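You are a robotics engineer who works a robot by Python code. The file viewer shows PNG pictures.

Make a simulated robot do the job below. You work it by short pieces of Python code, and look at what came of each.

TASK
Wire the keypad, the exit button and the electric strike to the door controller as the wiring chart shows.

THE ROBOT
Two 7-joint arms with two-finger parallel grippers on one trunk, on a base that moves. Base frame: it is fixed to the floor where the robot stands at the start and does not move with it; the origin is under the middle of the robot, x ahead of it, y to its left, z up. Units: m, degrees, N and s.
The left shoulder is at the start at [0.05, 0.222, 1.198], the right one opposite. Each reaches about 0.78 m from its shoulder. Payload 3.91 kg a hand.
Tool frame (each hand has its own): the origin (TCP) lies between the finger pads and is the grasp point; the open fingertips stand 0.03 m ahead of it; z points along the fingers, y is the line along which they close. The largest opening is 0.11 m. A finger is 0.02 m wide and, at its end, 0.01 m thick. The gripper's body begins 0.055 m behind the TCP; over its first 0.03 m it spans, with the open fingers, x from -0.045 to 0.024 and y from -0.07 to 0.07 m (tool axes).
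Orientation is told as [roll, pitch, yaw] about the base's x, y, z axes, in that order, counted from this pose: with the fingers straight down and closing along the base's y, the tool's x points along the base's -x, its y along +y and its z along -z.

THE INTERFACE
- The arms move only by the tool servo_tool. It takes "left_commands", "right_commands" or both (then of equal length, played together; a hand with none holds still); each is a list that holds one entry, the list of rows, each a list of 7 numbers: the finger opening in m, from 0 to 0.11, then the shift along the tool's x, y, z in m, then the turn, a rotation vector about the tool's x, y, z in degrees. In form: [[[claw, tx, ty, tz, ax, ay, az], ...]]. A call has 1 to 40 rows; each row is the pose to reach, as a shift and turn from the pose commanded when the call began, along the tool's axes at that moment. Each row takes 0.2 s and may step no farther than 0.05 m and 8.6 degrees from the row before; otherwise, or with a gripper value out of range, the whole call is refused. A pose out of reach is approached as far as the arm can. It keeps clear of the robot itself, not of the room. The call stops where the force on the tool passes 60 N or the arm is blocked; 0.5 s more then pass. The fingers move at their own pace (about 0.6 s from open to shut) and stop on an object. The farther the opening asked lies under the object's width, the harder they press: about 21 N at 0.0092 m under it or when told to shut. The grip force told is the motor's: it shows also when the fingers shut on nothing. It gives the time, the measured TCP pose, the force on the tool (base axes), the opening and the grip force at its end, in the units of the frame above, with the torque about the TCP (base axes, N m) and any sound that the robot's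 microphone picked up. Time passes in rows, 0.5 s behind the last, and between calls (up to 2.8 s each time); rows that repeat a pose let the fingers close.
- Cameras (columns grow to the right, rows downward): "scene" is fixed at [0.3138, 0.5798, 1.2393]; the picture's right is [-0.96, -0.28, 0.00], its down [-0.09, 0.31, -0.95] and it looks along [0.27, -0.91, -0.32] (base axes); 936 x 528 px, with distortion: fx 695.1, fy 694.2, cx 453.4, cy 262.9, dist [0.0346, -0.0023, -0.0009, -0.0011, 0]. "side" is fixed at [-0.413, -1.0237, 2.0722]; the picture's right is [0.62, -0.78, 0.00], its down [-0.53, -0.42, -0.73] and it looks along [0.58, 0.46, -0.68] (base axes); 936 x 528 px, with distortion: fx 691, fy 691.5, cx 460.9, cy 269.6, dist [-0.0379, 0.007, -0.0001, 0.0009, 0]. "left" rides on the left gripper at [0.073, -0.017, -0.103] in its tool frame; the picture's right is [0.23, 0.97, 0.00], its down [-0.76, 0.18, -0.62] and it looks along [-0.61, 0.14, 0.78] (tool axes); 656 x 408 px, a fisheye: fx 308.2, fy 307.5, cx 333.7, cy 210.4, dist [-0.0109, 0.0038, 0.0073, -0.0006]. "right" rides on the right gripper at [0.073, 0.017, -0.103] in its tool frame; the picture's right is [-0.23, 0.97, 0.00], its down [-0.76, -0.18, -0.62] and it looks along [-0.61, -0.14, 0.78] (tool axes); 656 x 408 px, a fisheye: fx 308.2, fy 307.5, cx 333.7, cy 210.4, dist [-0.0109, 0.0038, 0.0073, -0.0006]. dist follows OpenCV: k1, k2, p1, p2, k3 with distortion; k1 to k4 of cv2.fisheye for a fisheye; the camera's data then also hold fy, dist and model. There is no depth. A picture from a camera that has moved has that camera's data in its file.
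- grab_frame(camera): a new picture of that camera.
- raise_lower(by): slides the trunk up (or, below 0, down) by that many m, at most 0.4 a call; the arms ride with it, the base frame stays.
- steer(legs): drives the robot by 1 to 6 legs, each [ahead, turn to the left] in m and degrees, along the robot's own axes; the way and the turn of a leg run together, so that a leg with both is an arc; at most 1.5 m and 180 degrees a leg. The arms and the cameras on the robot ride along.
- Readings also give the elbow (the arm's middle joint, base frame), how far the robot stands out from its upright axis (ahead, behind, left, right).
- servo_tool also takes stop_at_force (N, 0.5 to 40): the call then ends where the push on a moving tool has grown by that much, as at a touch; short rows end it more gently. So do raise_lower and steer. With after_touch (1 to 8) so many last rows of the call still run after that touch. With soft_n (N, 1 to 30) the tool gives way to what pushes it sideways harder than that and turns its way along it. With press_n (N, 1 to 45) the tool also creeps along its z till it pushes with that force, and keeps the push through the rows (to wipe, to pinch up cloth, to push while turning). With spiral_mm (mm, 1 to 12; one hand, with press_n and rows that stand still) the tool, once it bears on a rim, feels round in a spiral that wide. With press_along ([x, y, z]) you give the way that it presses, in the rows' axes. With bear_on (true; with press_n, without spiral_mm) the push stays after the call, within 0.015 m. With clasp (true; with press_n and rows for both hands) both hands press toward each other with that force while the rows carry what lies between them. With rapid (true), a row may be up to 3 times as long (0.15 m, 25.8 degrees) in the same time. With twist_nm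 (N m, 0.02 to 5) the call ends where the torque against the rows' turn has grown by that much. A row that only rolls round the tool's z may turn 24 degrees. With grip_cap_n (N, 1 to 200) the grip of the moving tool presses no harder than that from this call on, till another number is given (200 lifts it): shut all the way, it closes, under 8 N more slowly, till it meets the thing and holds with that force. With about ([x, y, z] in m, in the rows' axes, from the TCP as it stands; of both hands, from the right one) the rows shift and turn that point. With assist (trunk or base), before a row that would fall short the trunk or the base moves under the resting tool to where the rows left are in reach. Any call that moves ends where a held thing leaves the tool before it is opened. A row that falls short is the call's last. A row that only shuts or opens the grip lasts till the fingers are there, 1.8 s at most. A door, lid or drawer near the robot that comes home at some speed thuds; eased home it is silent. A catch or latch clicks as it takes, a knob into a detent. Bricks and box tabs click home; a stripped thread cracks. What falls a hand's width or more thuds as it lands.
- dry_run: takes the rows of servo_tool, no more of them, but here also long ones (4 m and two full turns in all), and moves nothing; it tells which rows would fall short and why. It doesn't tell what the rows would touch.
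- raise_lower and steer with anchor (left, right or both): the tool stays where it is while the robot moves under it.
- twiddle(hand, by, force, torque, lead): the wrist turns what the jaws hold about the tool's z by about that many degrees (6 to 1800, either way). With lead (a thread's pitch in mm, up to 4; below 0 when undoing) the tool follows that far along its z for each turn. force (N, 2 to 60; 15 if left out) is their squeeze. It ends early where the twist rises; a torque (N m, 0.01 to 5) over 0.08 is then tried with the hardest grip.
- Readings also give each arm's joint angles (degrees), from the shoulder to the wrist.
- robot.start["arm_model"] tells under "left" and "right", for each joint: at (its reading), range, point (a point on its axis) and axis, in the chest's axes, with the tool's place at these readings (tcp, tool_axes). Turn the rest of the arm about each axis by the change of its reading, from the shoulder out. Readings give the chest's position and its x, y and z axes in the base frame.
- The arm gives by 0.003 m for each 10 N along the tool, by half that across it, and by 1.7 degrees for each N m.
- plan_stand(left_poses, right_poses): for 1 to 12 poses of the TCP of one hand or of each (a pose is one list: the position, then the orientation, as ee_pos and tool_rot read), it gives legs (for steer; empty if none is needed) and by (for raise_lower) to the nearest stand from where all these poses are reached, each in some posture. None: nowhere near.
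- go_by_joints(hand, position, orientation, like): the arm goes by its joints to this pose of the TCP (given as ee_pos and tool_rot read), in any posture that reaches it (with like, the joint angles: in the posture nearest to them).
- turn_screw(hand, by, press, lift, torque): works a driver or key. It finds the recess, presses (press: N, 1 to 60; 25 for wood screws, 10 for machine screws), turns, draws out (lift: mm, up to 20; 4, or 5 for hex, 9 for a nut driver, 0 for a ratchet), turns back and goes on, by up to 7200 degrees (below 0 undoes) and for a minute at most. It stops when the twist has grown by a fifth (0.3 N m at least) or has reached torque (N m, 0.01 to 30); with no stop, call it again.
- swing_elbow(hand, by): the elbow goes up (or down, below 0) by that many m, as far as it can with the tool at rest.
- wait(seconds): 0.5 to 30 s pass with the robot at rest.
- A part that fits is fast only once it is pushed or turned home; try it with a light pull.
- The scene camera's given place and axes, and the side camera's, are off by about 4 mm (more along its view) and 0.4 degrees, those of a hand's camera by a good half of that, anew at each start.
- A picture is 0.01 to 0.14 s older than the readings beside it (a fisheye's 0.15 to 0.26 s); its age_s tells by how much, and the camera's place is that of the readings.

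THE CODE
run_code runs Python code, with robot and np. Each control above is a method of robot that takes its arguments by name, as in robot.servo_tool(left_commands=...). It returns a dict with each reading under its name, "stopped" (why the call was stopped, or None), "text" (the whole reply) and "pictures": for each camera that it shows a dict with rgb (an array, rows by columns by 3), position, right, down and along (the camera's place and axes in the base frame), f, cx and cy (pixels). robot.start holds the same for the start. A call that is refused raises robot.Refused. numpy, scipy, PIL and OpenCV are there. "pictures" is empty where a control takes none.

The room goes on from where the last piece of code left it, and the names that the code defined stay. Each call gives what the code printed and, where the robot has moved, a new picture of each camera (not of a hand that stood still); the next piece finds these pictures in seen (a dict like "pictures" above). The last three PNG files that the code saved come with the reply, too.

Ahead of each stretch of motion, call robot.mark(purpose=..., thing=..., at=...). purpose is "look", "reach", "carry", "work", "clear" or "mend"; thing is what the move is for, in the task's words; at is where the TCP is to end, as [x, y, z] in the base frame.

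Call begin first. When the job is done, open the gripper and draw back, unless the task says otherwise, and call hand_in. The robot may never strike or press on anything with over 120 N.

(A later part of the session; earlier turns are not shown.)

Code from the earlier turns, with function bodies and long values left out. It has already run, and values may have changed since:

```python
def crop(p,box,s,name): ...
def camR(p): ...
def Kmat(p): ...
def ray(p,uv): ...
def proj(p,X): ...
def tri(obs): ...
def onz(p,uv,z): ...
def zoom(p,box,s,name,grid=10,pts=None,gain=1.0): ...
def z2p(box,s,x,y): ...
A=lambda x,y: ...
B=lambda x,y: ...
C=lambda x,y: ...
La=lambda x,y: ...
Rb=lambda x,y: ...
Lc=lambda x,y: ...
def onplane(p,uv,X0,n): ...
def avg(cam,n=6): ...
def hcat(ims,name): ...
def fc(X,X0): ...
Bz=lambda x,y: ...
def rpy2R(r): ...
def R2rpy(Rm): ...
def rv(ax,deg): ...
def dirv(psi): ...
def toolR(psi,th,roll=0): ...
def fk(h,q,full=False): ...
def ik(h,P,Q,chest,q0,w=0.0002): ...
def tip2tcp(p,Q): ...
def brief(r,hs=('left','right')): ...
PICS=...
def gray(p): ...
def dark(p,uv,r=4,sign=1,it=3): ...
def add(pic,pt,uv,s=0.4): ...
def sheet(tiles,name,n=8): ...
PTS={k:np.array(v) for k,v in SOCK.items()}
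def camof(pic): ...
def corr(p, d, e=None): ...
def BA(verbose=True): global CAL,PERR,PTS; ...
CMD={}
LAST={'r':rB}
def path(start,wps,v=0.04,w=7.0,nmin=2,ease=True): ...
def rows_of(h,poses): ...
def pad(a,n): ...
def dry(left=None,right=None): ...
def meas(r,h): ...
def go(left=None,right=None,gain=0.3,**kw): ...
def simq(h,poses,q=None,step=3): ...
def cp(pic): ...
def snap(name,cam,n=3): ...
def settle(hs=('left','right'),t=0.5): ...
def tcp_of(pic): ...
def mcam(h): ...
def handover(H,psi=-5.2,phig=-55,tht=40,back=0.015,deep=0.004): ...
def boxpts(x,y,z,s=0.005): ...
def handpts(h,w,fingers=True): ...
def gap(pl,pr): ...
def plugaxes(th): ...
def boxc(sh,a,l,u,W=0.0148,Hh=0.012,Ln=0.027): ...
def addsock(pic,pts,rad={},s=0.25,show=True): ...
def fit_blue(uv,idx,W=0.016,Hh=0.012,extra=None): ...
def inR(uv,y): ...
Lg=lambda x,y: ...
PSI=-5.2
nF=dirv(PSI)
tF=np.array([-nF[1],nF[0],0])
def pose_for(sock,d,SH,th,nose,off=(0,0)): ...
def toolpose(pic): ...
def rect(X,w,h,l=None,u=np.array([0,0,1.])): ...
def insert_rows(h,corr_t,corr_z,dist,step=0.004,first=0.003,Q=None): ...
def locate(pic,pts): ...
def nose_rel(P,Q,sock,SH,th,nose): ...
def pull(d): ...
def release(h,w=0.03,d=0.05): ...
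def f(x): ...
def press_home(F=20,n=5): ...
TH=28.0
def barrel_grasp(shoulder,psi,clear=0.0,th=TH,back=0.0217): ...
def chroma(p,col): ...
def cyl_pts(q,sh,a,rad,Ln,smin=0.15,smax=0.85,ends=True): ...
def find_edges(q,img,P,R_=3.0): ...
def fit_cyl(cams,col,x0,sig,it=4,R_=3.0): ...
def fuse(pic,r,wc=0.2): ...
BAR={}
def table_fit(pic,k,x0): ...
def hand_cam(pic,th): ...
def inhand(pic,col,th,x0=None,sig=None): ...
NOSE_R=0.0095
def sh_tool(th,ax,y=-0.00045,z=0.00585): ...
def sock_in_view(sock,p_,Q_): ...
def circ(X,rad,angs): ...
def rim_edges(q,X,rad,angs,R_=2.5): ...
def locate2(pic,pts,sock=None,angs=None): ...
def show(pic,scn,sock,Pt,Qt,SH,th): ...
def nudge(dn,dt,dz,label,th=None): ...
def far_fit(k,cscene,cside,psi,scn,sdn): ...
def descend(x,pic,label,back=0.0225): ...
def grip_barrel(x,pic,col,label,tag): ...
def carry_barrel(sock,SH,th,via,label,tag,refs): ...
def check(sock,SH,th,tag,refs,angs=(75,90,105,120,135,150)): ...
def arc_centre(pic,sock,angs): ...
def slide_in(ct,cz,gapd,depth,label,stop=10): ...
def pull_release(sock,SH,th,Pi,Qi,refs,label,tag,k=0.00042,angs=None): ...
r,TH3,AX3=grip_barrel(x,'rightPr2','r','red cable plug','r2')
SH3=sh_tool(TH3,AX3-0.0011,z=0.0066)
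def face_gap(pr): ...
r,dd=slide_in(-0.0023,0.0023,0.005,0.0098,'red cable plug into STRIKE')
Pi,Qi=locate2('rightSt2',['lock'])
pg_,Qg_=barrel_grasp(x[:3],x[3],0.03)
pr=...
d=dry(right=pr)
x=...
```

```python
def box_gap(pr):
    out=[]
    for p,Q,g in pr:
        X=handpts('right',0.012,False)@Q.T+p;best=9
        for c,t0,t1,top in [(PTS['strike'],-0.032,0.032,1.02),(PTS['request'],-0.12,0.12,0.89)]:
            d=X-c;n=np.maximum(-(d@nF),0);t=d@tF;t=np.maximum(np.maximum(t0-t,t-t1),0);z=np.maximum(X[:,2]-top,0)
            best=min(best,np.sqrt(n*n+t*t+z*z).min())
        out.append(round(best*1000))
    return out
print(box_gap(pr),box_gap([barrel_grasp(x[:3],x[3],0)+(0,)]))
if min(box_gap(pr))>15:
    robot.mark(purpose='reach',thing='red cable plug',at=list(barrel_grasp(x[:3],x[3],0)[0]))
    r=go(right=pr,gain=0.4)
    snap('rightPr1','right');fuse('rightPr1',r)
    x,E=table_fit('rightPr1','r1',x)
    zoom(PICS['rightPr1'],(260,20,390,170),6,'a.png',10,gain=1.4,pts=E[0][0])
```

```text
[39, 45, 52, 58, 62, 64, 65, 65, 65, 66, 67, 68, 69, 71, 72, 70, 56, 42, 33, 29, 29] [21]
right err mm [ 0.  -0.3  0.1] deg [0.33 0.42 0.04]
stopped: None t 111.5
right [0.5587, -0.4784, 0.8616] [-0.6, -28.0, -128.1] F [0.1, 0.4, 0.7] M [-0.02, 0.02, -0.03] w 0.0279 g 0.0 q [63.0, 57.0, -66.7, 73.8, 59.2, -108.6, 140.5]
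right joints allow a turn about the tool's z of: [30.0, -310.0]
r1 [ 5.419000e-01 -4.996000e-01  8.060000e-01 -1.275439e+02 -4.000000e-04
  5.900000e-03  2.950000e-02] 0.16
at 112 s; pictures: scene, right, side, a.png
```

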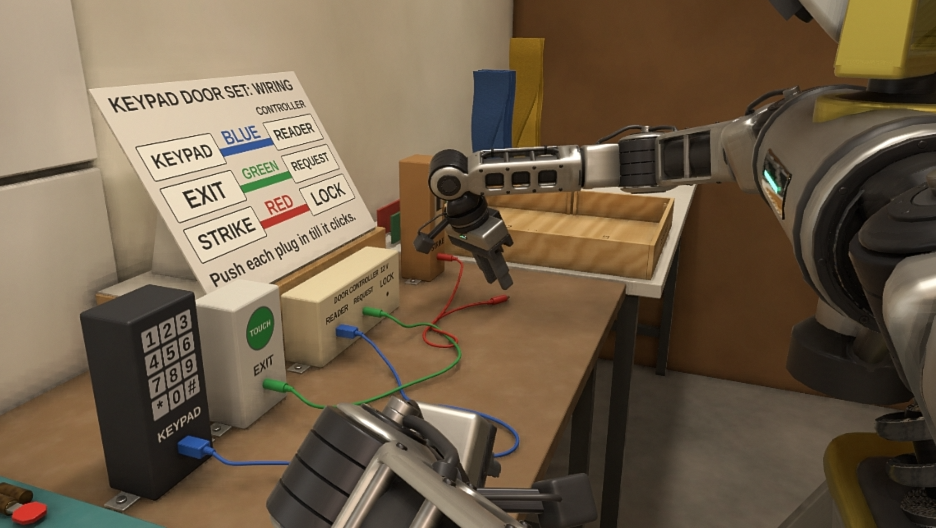

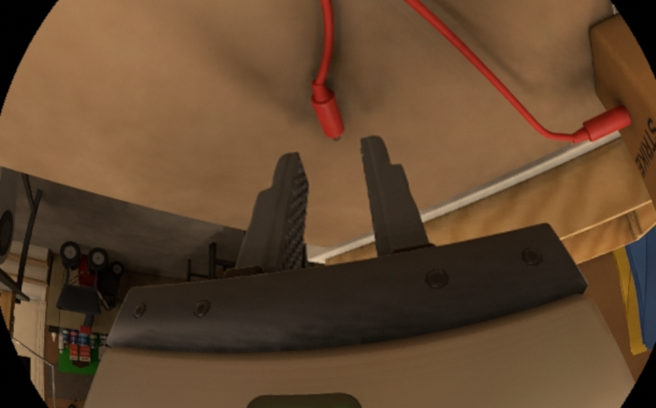

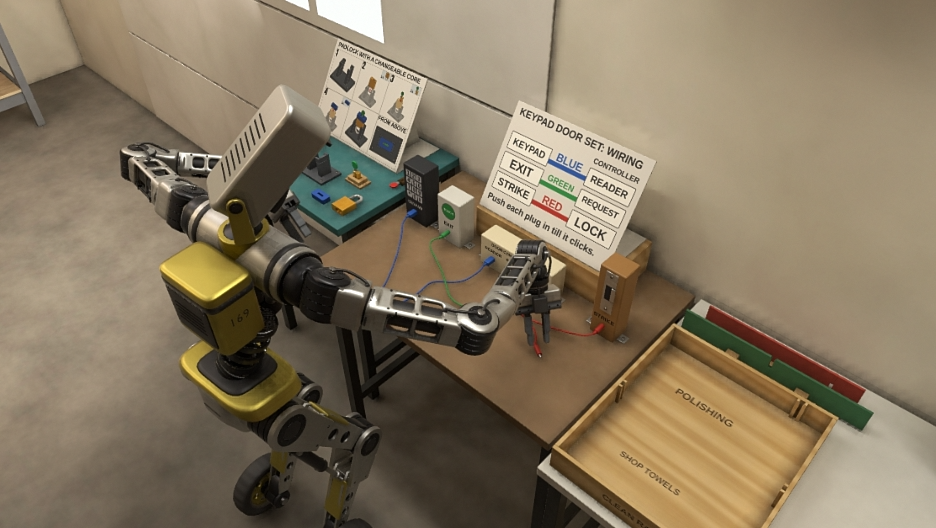

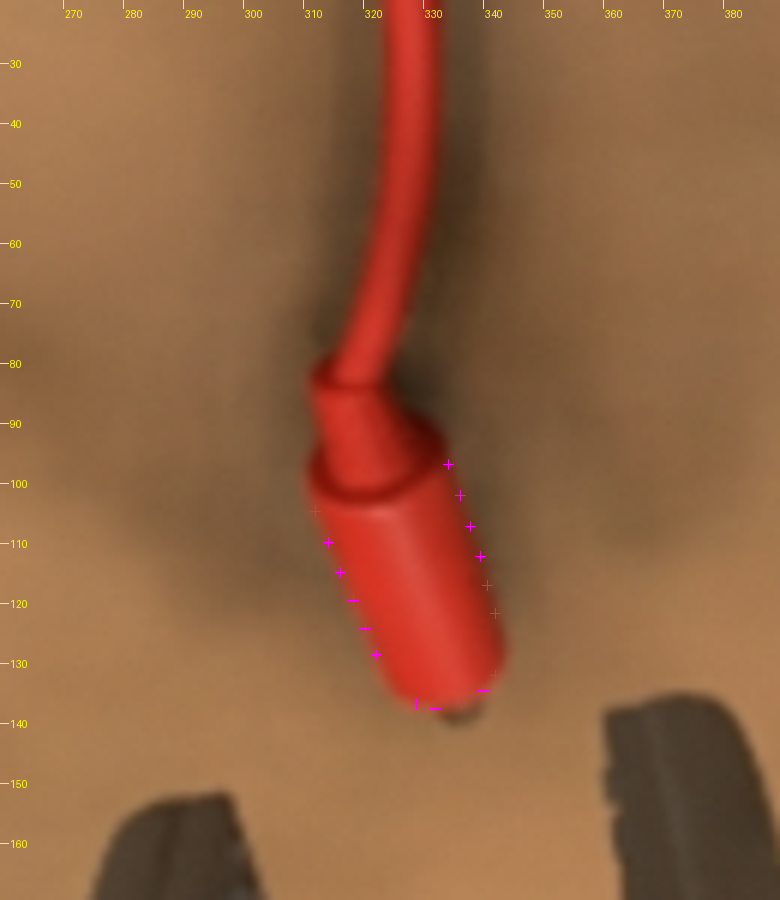

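```python
r,TH4,AX4=grip_barrel(x,'rightPr1','r','red cable plug','r1');print(TH4,AX4)
SH4=sh_tool(TH4,AX4-0.0011,z=0.0066)
p_,Q_=pose_for('lock',0.006,SH4,TH4,NOSE_R,(0.001,-0.0005))
c=CMD['right']
pr=path(c,[(c[0]+[0.003,0.004,0.035],toolR(-118,TH4),0),(np.array([0.60,-0.44,0.90]),toolR(-55,TH4),0),(p_-0.026*nF+[0,-0.008,0.016],toolR(PSI-6,TH4),0),(p_,Q_,0)],v=0.025);pr.append(pr[-1])
print(box_gap(pr));simq('right',pr,step=5);d=dry(right=pr)
```

```text
right err mm [-0.3  0.3  3.8] deg [-0.08  0.39  0.  ]
stopped: stopped in row 8 (right hand): the force on the tool changed by as much as was asked; the commanded pose now lies on the row's line, as far along as the tool got t 114.2
right [0.5592, -0.4775, 0.8304] [-0.3, -28.3, -127.4] F [-0.4, -0.6, 0.1] M [-0.02, 0.03, 0.01] w 0.0279 g 0.0 q [60.0, 55.5, -67.4, 71.7, 57.5, -104.5, 140.3]
right joints allow a turn about the tool's z of: [30.0, -310.0]
stopped in row 8 (right hand): the force on the tool changed by as much as was asked; the commanded pose now lies on the row's line, as far along as the tool got
corner z 0.7992
in hand: shoulder-corner mm [21.99 -0.5   5.73] yaw,pitch [-0.16 -0.01] r 5.89 rms 0.23
right err mm [ 0.  -0.1 -0.3] deg [0. 0. 0.]
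stopped: None t 114.7
right [0.5592, -0.4776, 0.8304] [-0.3, -28.3, -127.4] F [-0.3, -0.6, -0.3] M [0.0, -0.04, 0.0] w 0.0114 g 20.9 q [60.0, 55.5, -67.4, 71.7, 57.5, -104.5, 140.3]
right joints allow a turn about the tool's z of: [30.0, -310.0]
28.3 0.021988688264593662
[29, 43, 55, 64, 64, 67, 72, 76, 81, 84, 86, 87, 88, 87, 86, 83, 80, 73, 59, 52, 52]
0 [  66.   57.  -76.   74.   62. -103.  140.] 0.0 0.0 elb [ 0.33 -0.46  1.06] wr [ 0.61 -0.4   1.01]
5 [ 86.  64. -98.  91.  63. -92. 120.] 0.0 0.0 elb [ 0.32 -0.48  1.12] wr [ 0.58 -0.37  1.06]
10 [ 87.  69. -98.  99.  59. -80.  93.] 0.0 0.0 elb [ 0.3  -0.49  1.12] wr [ 0.55 -0.37  1.07]
15 [ 82.  69. -93. 101.  59. -65.  64.] 0.0 0.0 elb [ 0.29 -0.49  1.11] wr [ 0.54 -0.36  1.06]
20 [ 76.  63. -90.  90.  65. -55.  41.] 0.0 0.0 elb [ 0.32 -0.48  1.09] wr [ 0.58 -0.36  1.03]
21 rows: every row is in reach
at 115 s; pictures: scene, right, side, a.png
```

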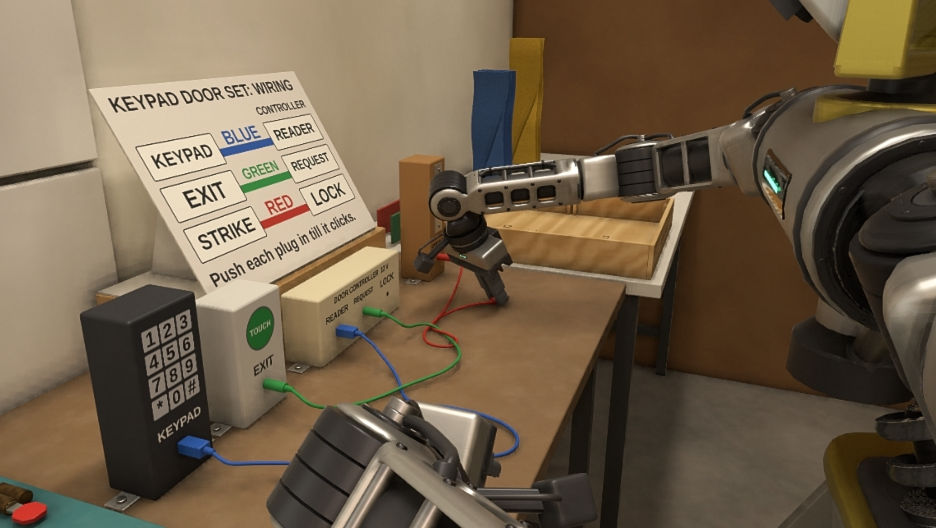

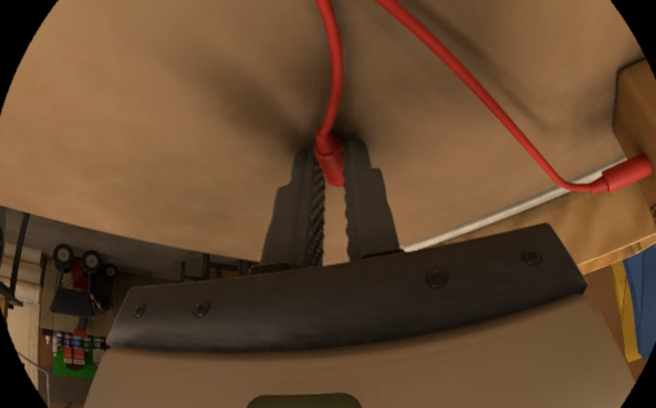

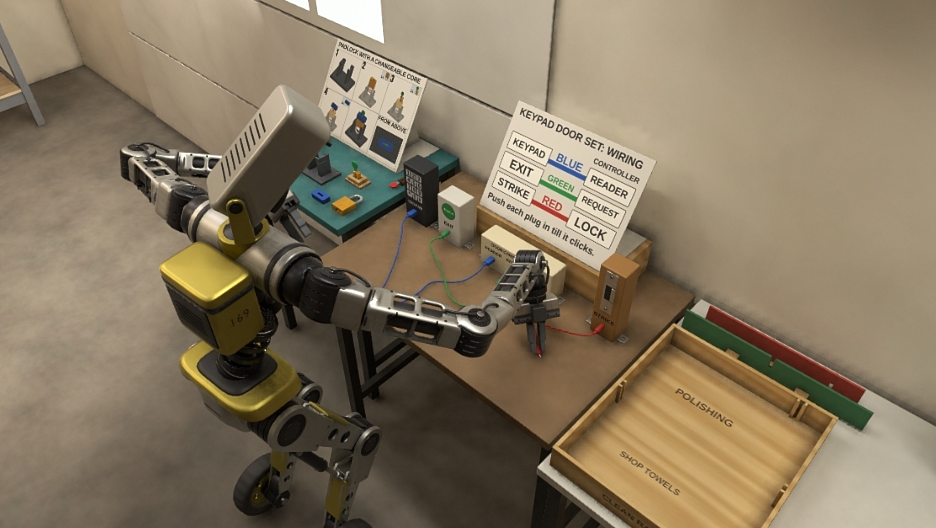

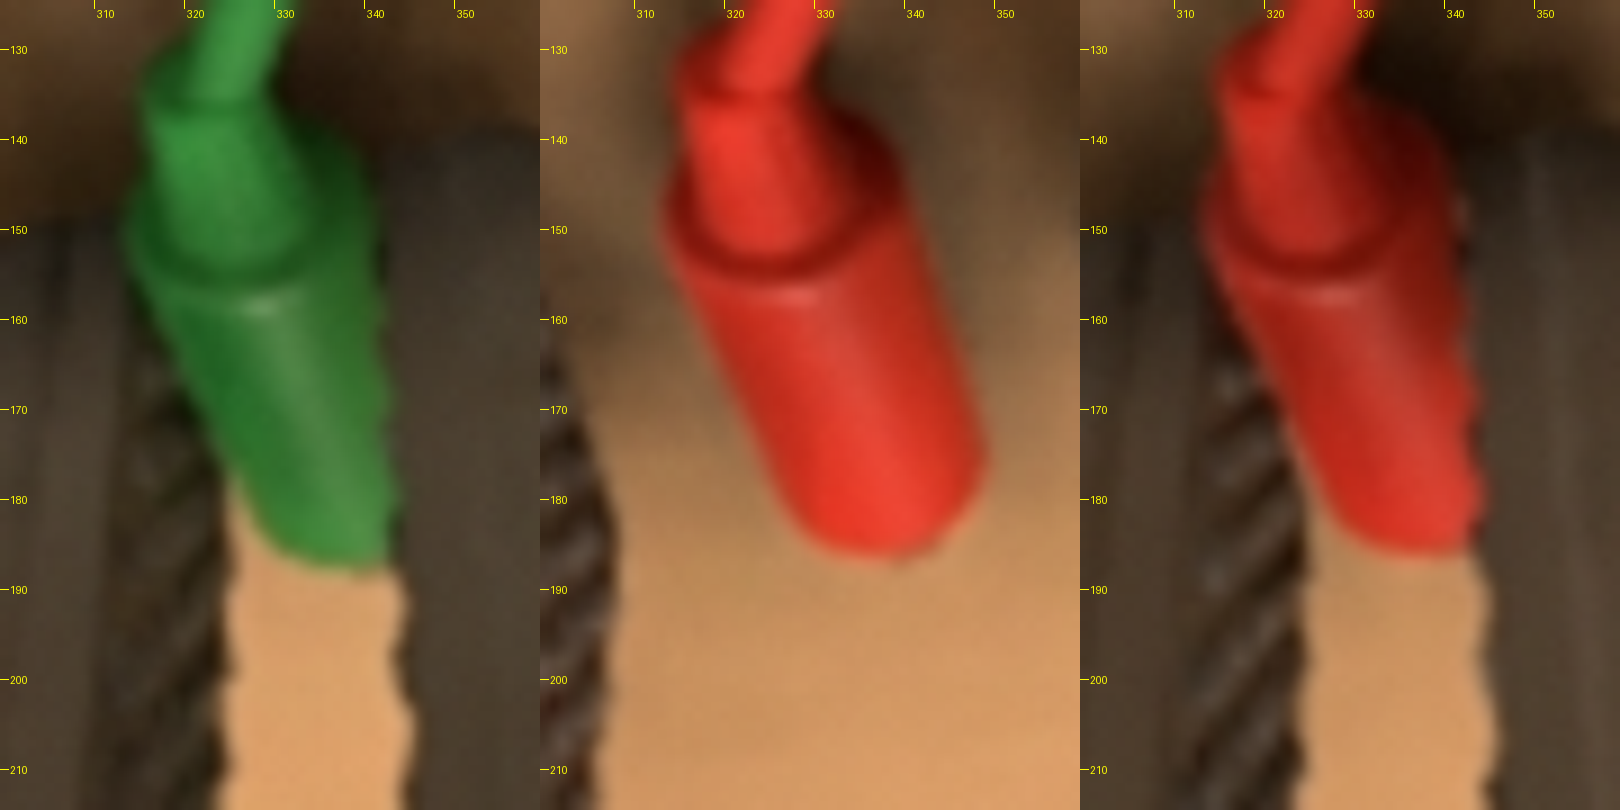

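```python
robot.mark(purpose='carry',thing='red cable plug to LOCK',at=list(p_))
r=go(right=pr,gain=0.3)
snap('rightLk','right',4);snap('sceneLk','scene',4)
Pt,Qt=locate2('rightLk',['strike']);nose_rel(Pt,Qt,'lock',SH4,TH4,NOSE_R);show('rightLk','sceneLk','lock',Pt,Qt,SH4,TH4)
hcat([zoom(PICS[k],(300,125,360,215),9,None,10,gain=1.8) for k in ('rightCr1','rightLk')],'b.png')
```

```text
right err mm [-0.3 -0.8  1.4] deg [ 0.33 -0.23  0.39]
stopped: None t 119.2
right [0.6656, -0.373, 0.8658] [0.4, -28.5, -5.0] F [0.1, -0.6, -0.3] M [-0.01, 0.04, -0.01] w 0.0114 g 20.9 q [63.4, 62.5, -72.2, 90.6, 61.4, -60.3, 37.0]
right joints allow a turn about the tool's z of: [140.0, -210.0]
[ 0.3 -1.3  4.1  3.1  1.7  0.3 -0.4  1.4]
nose - socket: depth,t,z mm -5.96 -1.34 4.27 rpy [ -0.06 -28.74  -4.9 ]
at 119 s; pictures: scene, right, side, a.png, b.png
```

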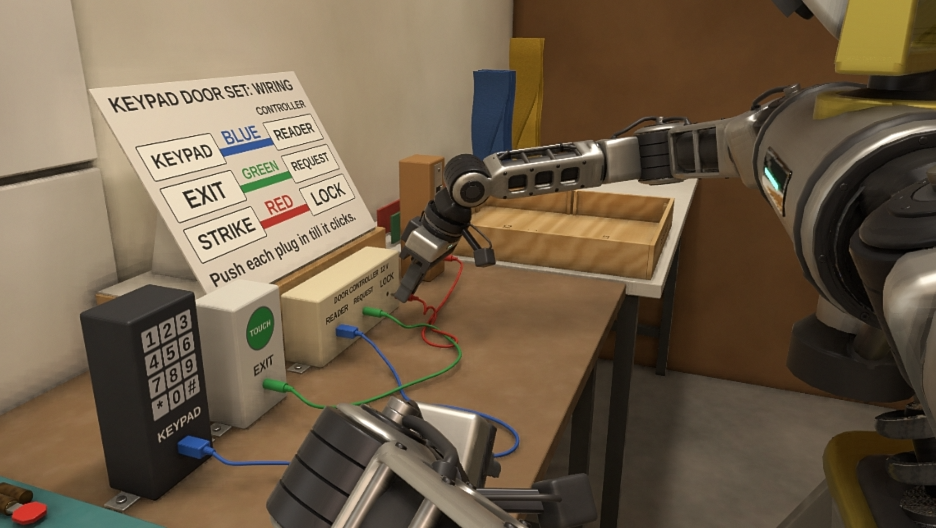

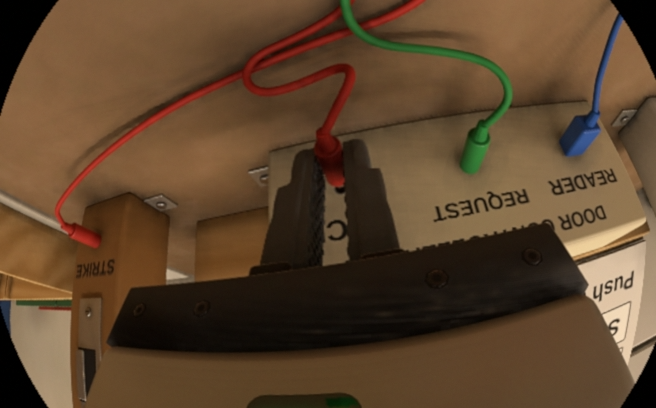

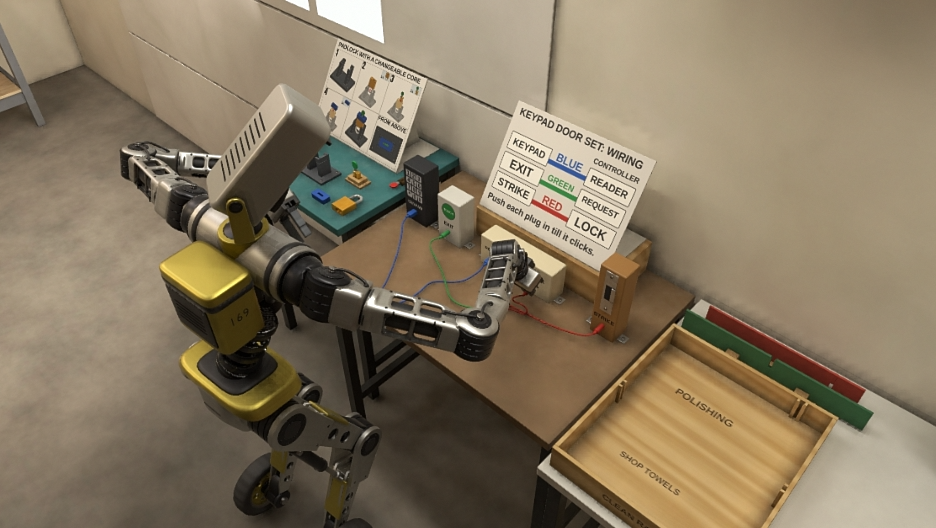

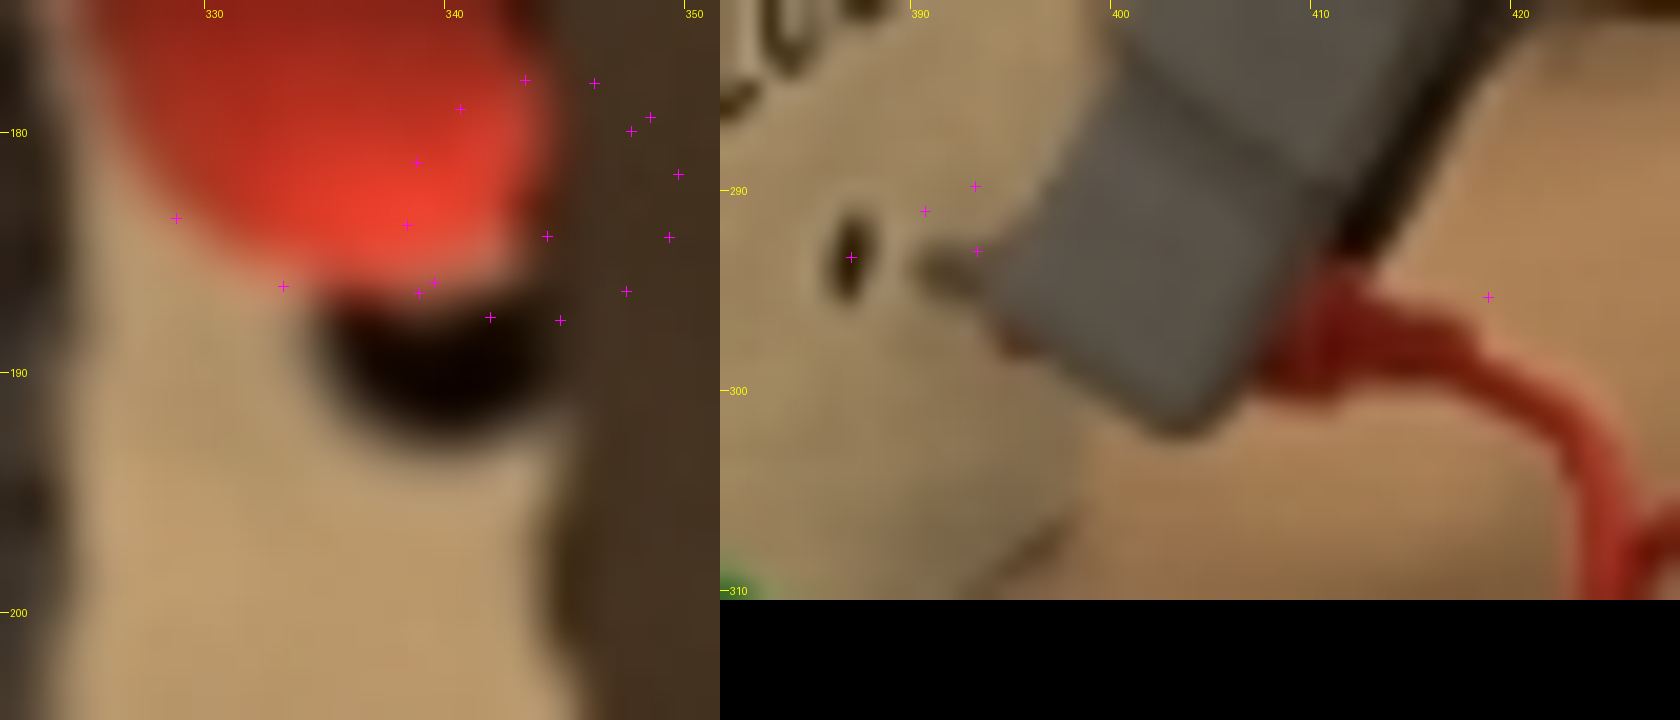

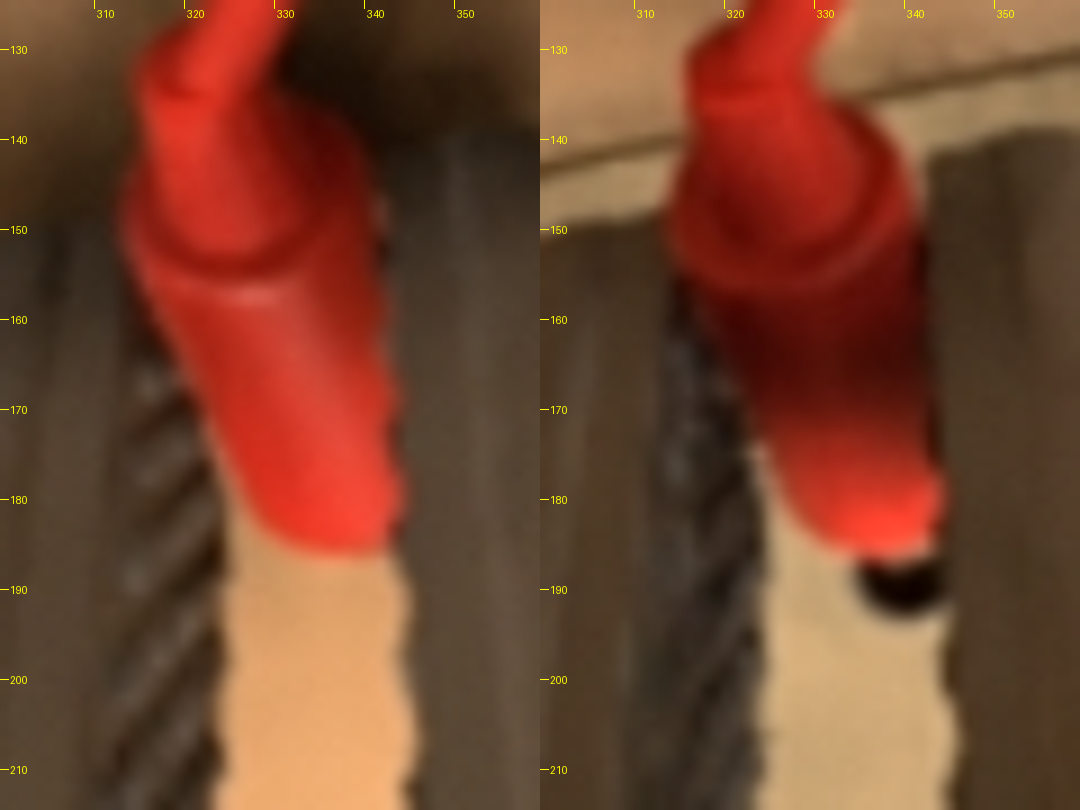

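```python
Pt,Qt=locate2('rightLk',[]);nose_rel(Pt,Qt,'lock',SH4,TH4,NOSE_R)
angs=[75,90,105,120,135,150,165]
X,u=arc_centre('rightLk','lock',angs)
Pt,Qt=locate2('rightLk',[],'lock',angs);d=nose_rel(Pt,Qt,'lock',SH4,TH4,NOSE_R);show('rightLk','sceneLk','lock',Pt,Qt,SH4,TH4)
```

```text
[0. 0. 0. 0. 0. 0.]
nose - socket: depth,t,z mm -6.47 -0.12 1.23 rpy [  0.28 -28.55  -5.03]
arc [340.54 187.91] [ 0.1 -0.1 -0.  -0.   0.  -0.   0. ] [-0.11 -1.24 -0.57]
[ 0.6  1.5  0.6 -0.3  0.4 -0.7  0.6 -0.2 -0.1 -0.1  0.1 -0.2 -0.1]
nose - socket: depth,t,z mm -6.12 1.07 1.66 rpy [  0.32 -28.59  -4.98]
at 119 s; pictures: a.png
```

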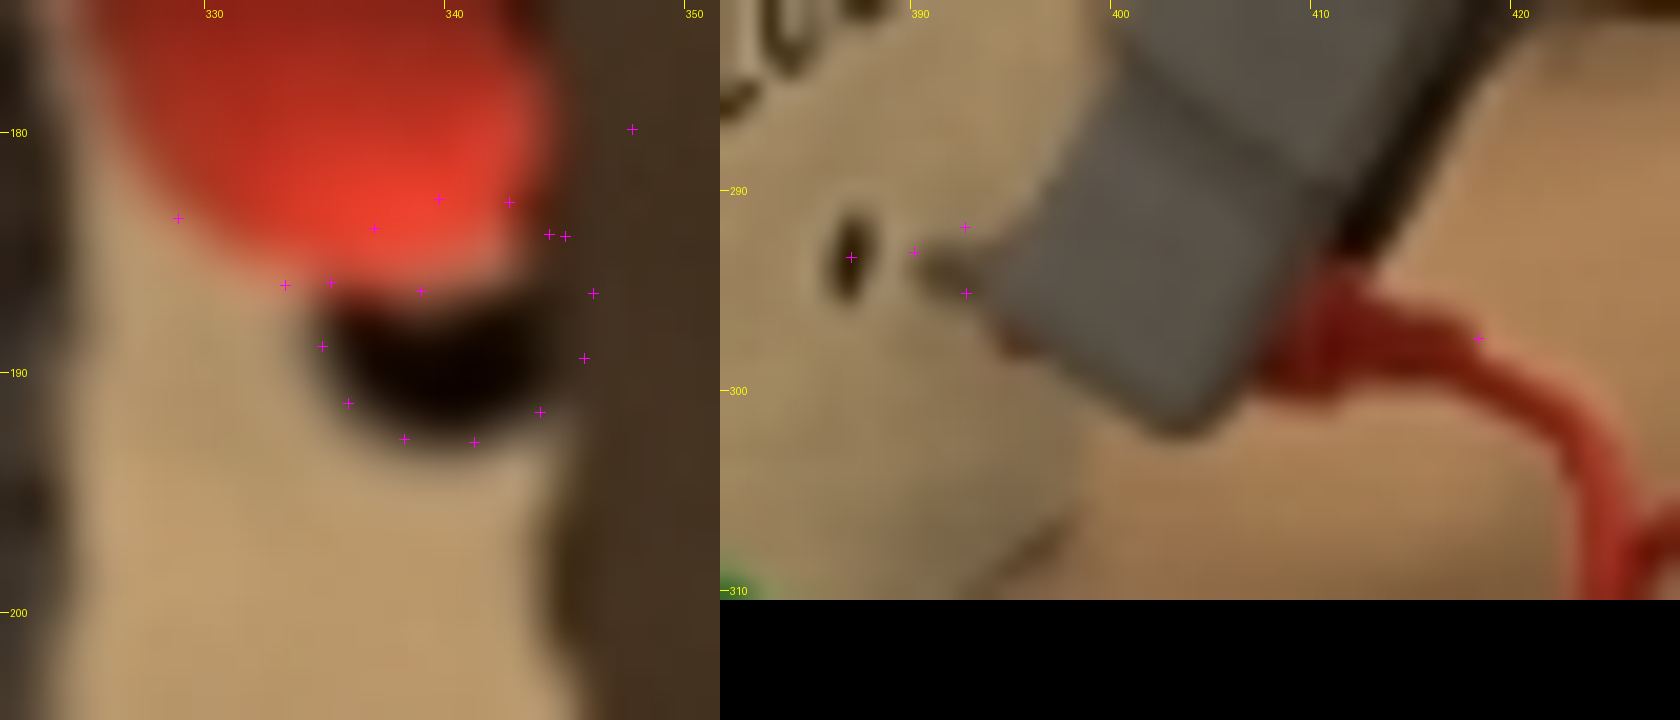

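```python
r,dd=slide_in(-0.0011,-0.0012,0.0061,0.0095,'red cable plug into LOCK')
if dd>0.0035: r=press_home(18)
else: r=settle(['right'])
snap('rightLk2','right',4);snap('sceneLk2','scene',4)
Pi,Qi=locate2('rightLk2',[]);nose_rel(Pi,Qi,'lock',SH4,TH4,NOSE_R)
show('rightLk2','sceneLk2','lock',Pi,Qi,SH4,TH4)
```

```text
right err mm [-5.2  0.1  2.5] deg [0.19 0.34 0.22]
stopped: None t 120.9
right [0.6761, -0.3749, 0.8661] [0.3, -28.0, -5.0] F [-9.7, 1.0, 2.2] M [0.02, 0.2, 0.0] w 0.0114 g 20.9 q [64.1, 60.2, -71.9, 86.6, 62.5, -60.8, 34.7]
right joints allow a turn about the tool's z of: [140.0, -210.0]
depth by reading mm 4.5 heard None
right err mm [-0.4  0.1  3.1] deg [0.13 0.65 0.28]
stopped: None t 122.0
right [0.6809, -0.3749, 0.8667] [0.2, -27.7, -4.9] F [-14.7, 1.6, 3.3] M [0.02, 0.23, 0.0] w 0.0112 g 20.9 q [64.5, 59.2, -71.8, 84.8, 62.8, -61.1, 33.6]
right joints allow a turn about the tool's z of: [230.0, -210.0]
heard: snap
heard snap
[ 0. -0.  0.  0.  0.  0.]
nose - socket: depth,t,z mm 9.16 -0.22 1.25 rpy [  0.04 -27.67  -4.95]
at 122 s; pictures: scene, right, side, a.png
```

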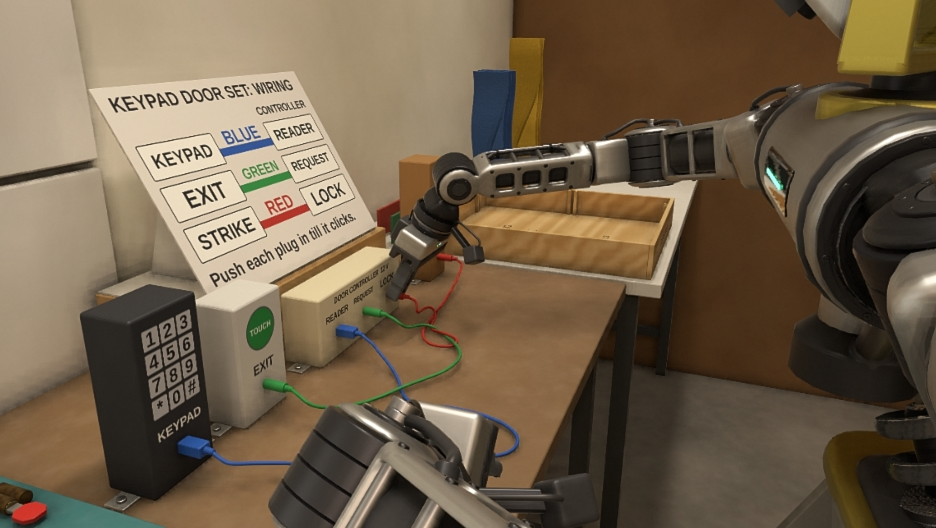

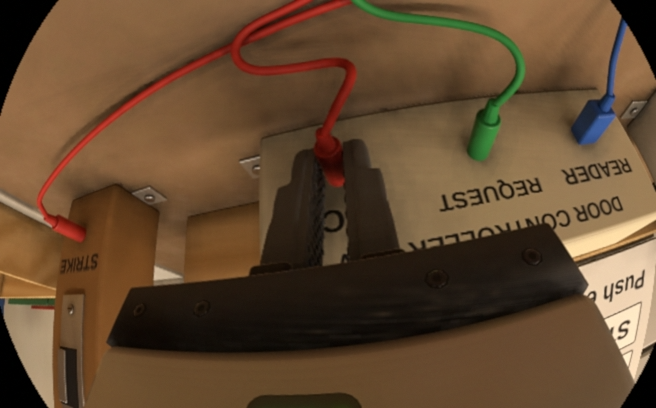

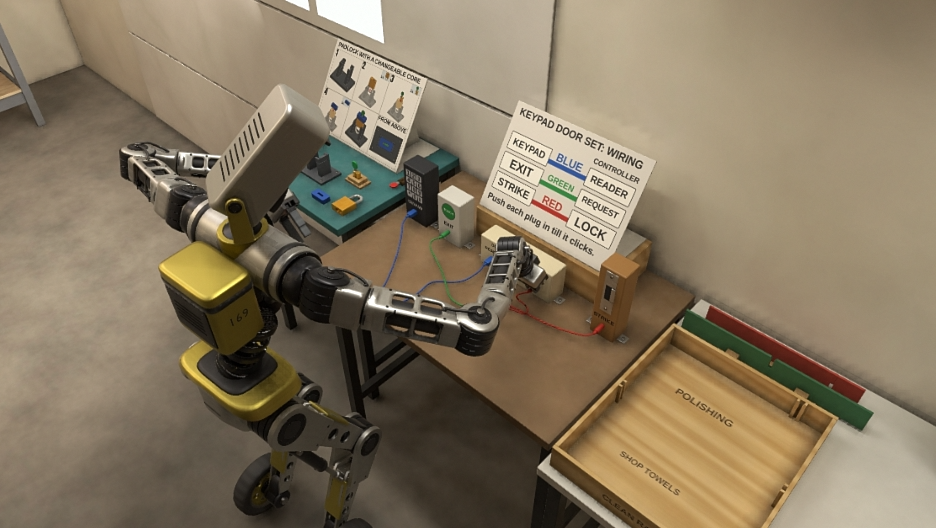

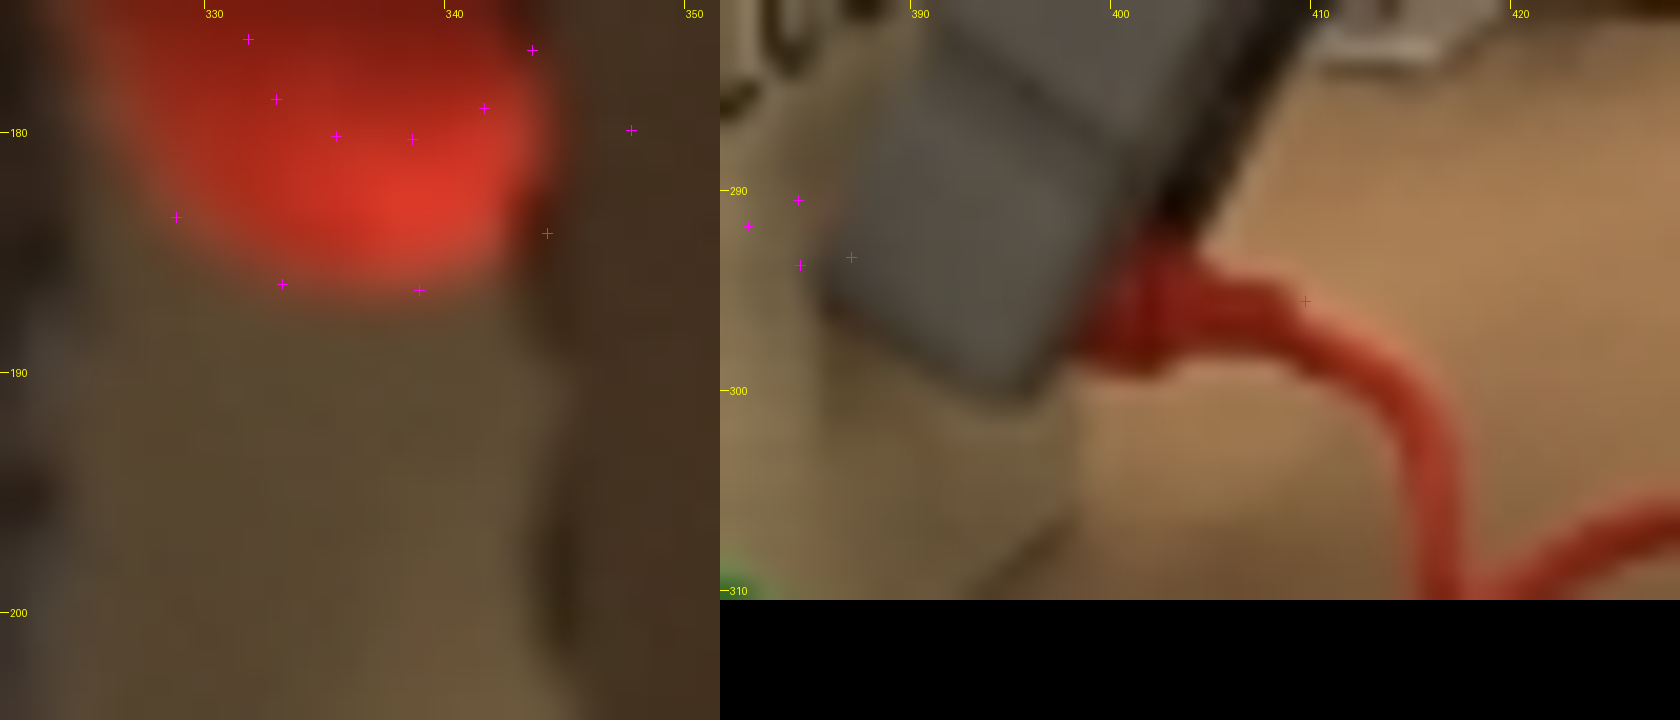

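```python
F=-np.array(LAST['r']['right_contact_force'])@nF;P_a=meas(LAST['r'],'right')[0]
CMD['right']=[Pi+F*0.00044*nF,Qi,0.0]
r=pull((F+4.5)*0.00044);Fp=np.array(r['right_contact_force'])@nF
moved=(meas(r,'right')[0]-P_a)@nF;print('moved along the axis mm',round(moved*1000,1))
if Fp>1.0 and moved>-0.002:
    Pk,Qk=meas(r,'right');c=CMD['right']=[Pk-Fp*0.00044*nF,Qk,0.0]
    end=(np.array([0.52,-0.43,1.02]),toolR(-10,20),0.09)
    pr=[(c[0],c[1],0.028)]+path((c[0],c[1],0.028),[(c[0]-0.045*c[1][:,2],c[1],0.028),end],v=0.03)
    d=dry(right=pr)
    robot.mark(purpose='clear',thing='red cable plug',at=list(end[0]))
    r=go(right=pr,gain=0.6)
    snap('sceneF','scene',5);snap('sideF','side',5);snap('rightFin','right')
    zoom(PICS['sceneF'],(160,230,540,490),4,'a.png',0,gain=1.2)
    zoom(PICS['sideF'],(370,170,660,370),5,'b.png',0,gain=1.2)
```

```text
right err mm [ 1.2 -0.1 -0.3] deg [ 0.13 -1.04 -0.03]
stopped: None t 122.9
right [0.6804, -0.3749, 0.8662] [0.3, -28.7, -5.1] F [3.8, -0.9, -0.7] M [-0.01, -0.03, -0.02] w 0.0112 g 21.3 q [63.9, 60.0, -71.6, 86.3, 61.8, -60.2, 34.8]
right joints allow a turn about the tool's z of: [140.0, -210.0]
axial force 3.9
moved along the axis mm -0.5
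11 rows: every row is in reach
right err mm [ 0.4 -0.3 -0.5] deg [-0.09  0.02  0.17]
stopped: None t 125.8
right [0.5204, -0.4303, 1.0195] [-0.1, -20.0, -9.8] F [0.6, 0.4, -0.1] M [0.02, 0.0, 0.01] w 0.09 g 0.1 q [73.2, 89.3, -59.5, 113.6, 84.1, -86.0, 34.0]
right joints allow a turn about the tool's z of: [130.0, -200.0]
at 126 s; pictures: scene, right, side, a.png, b.png
```

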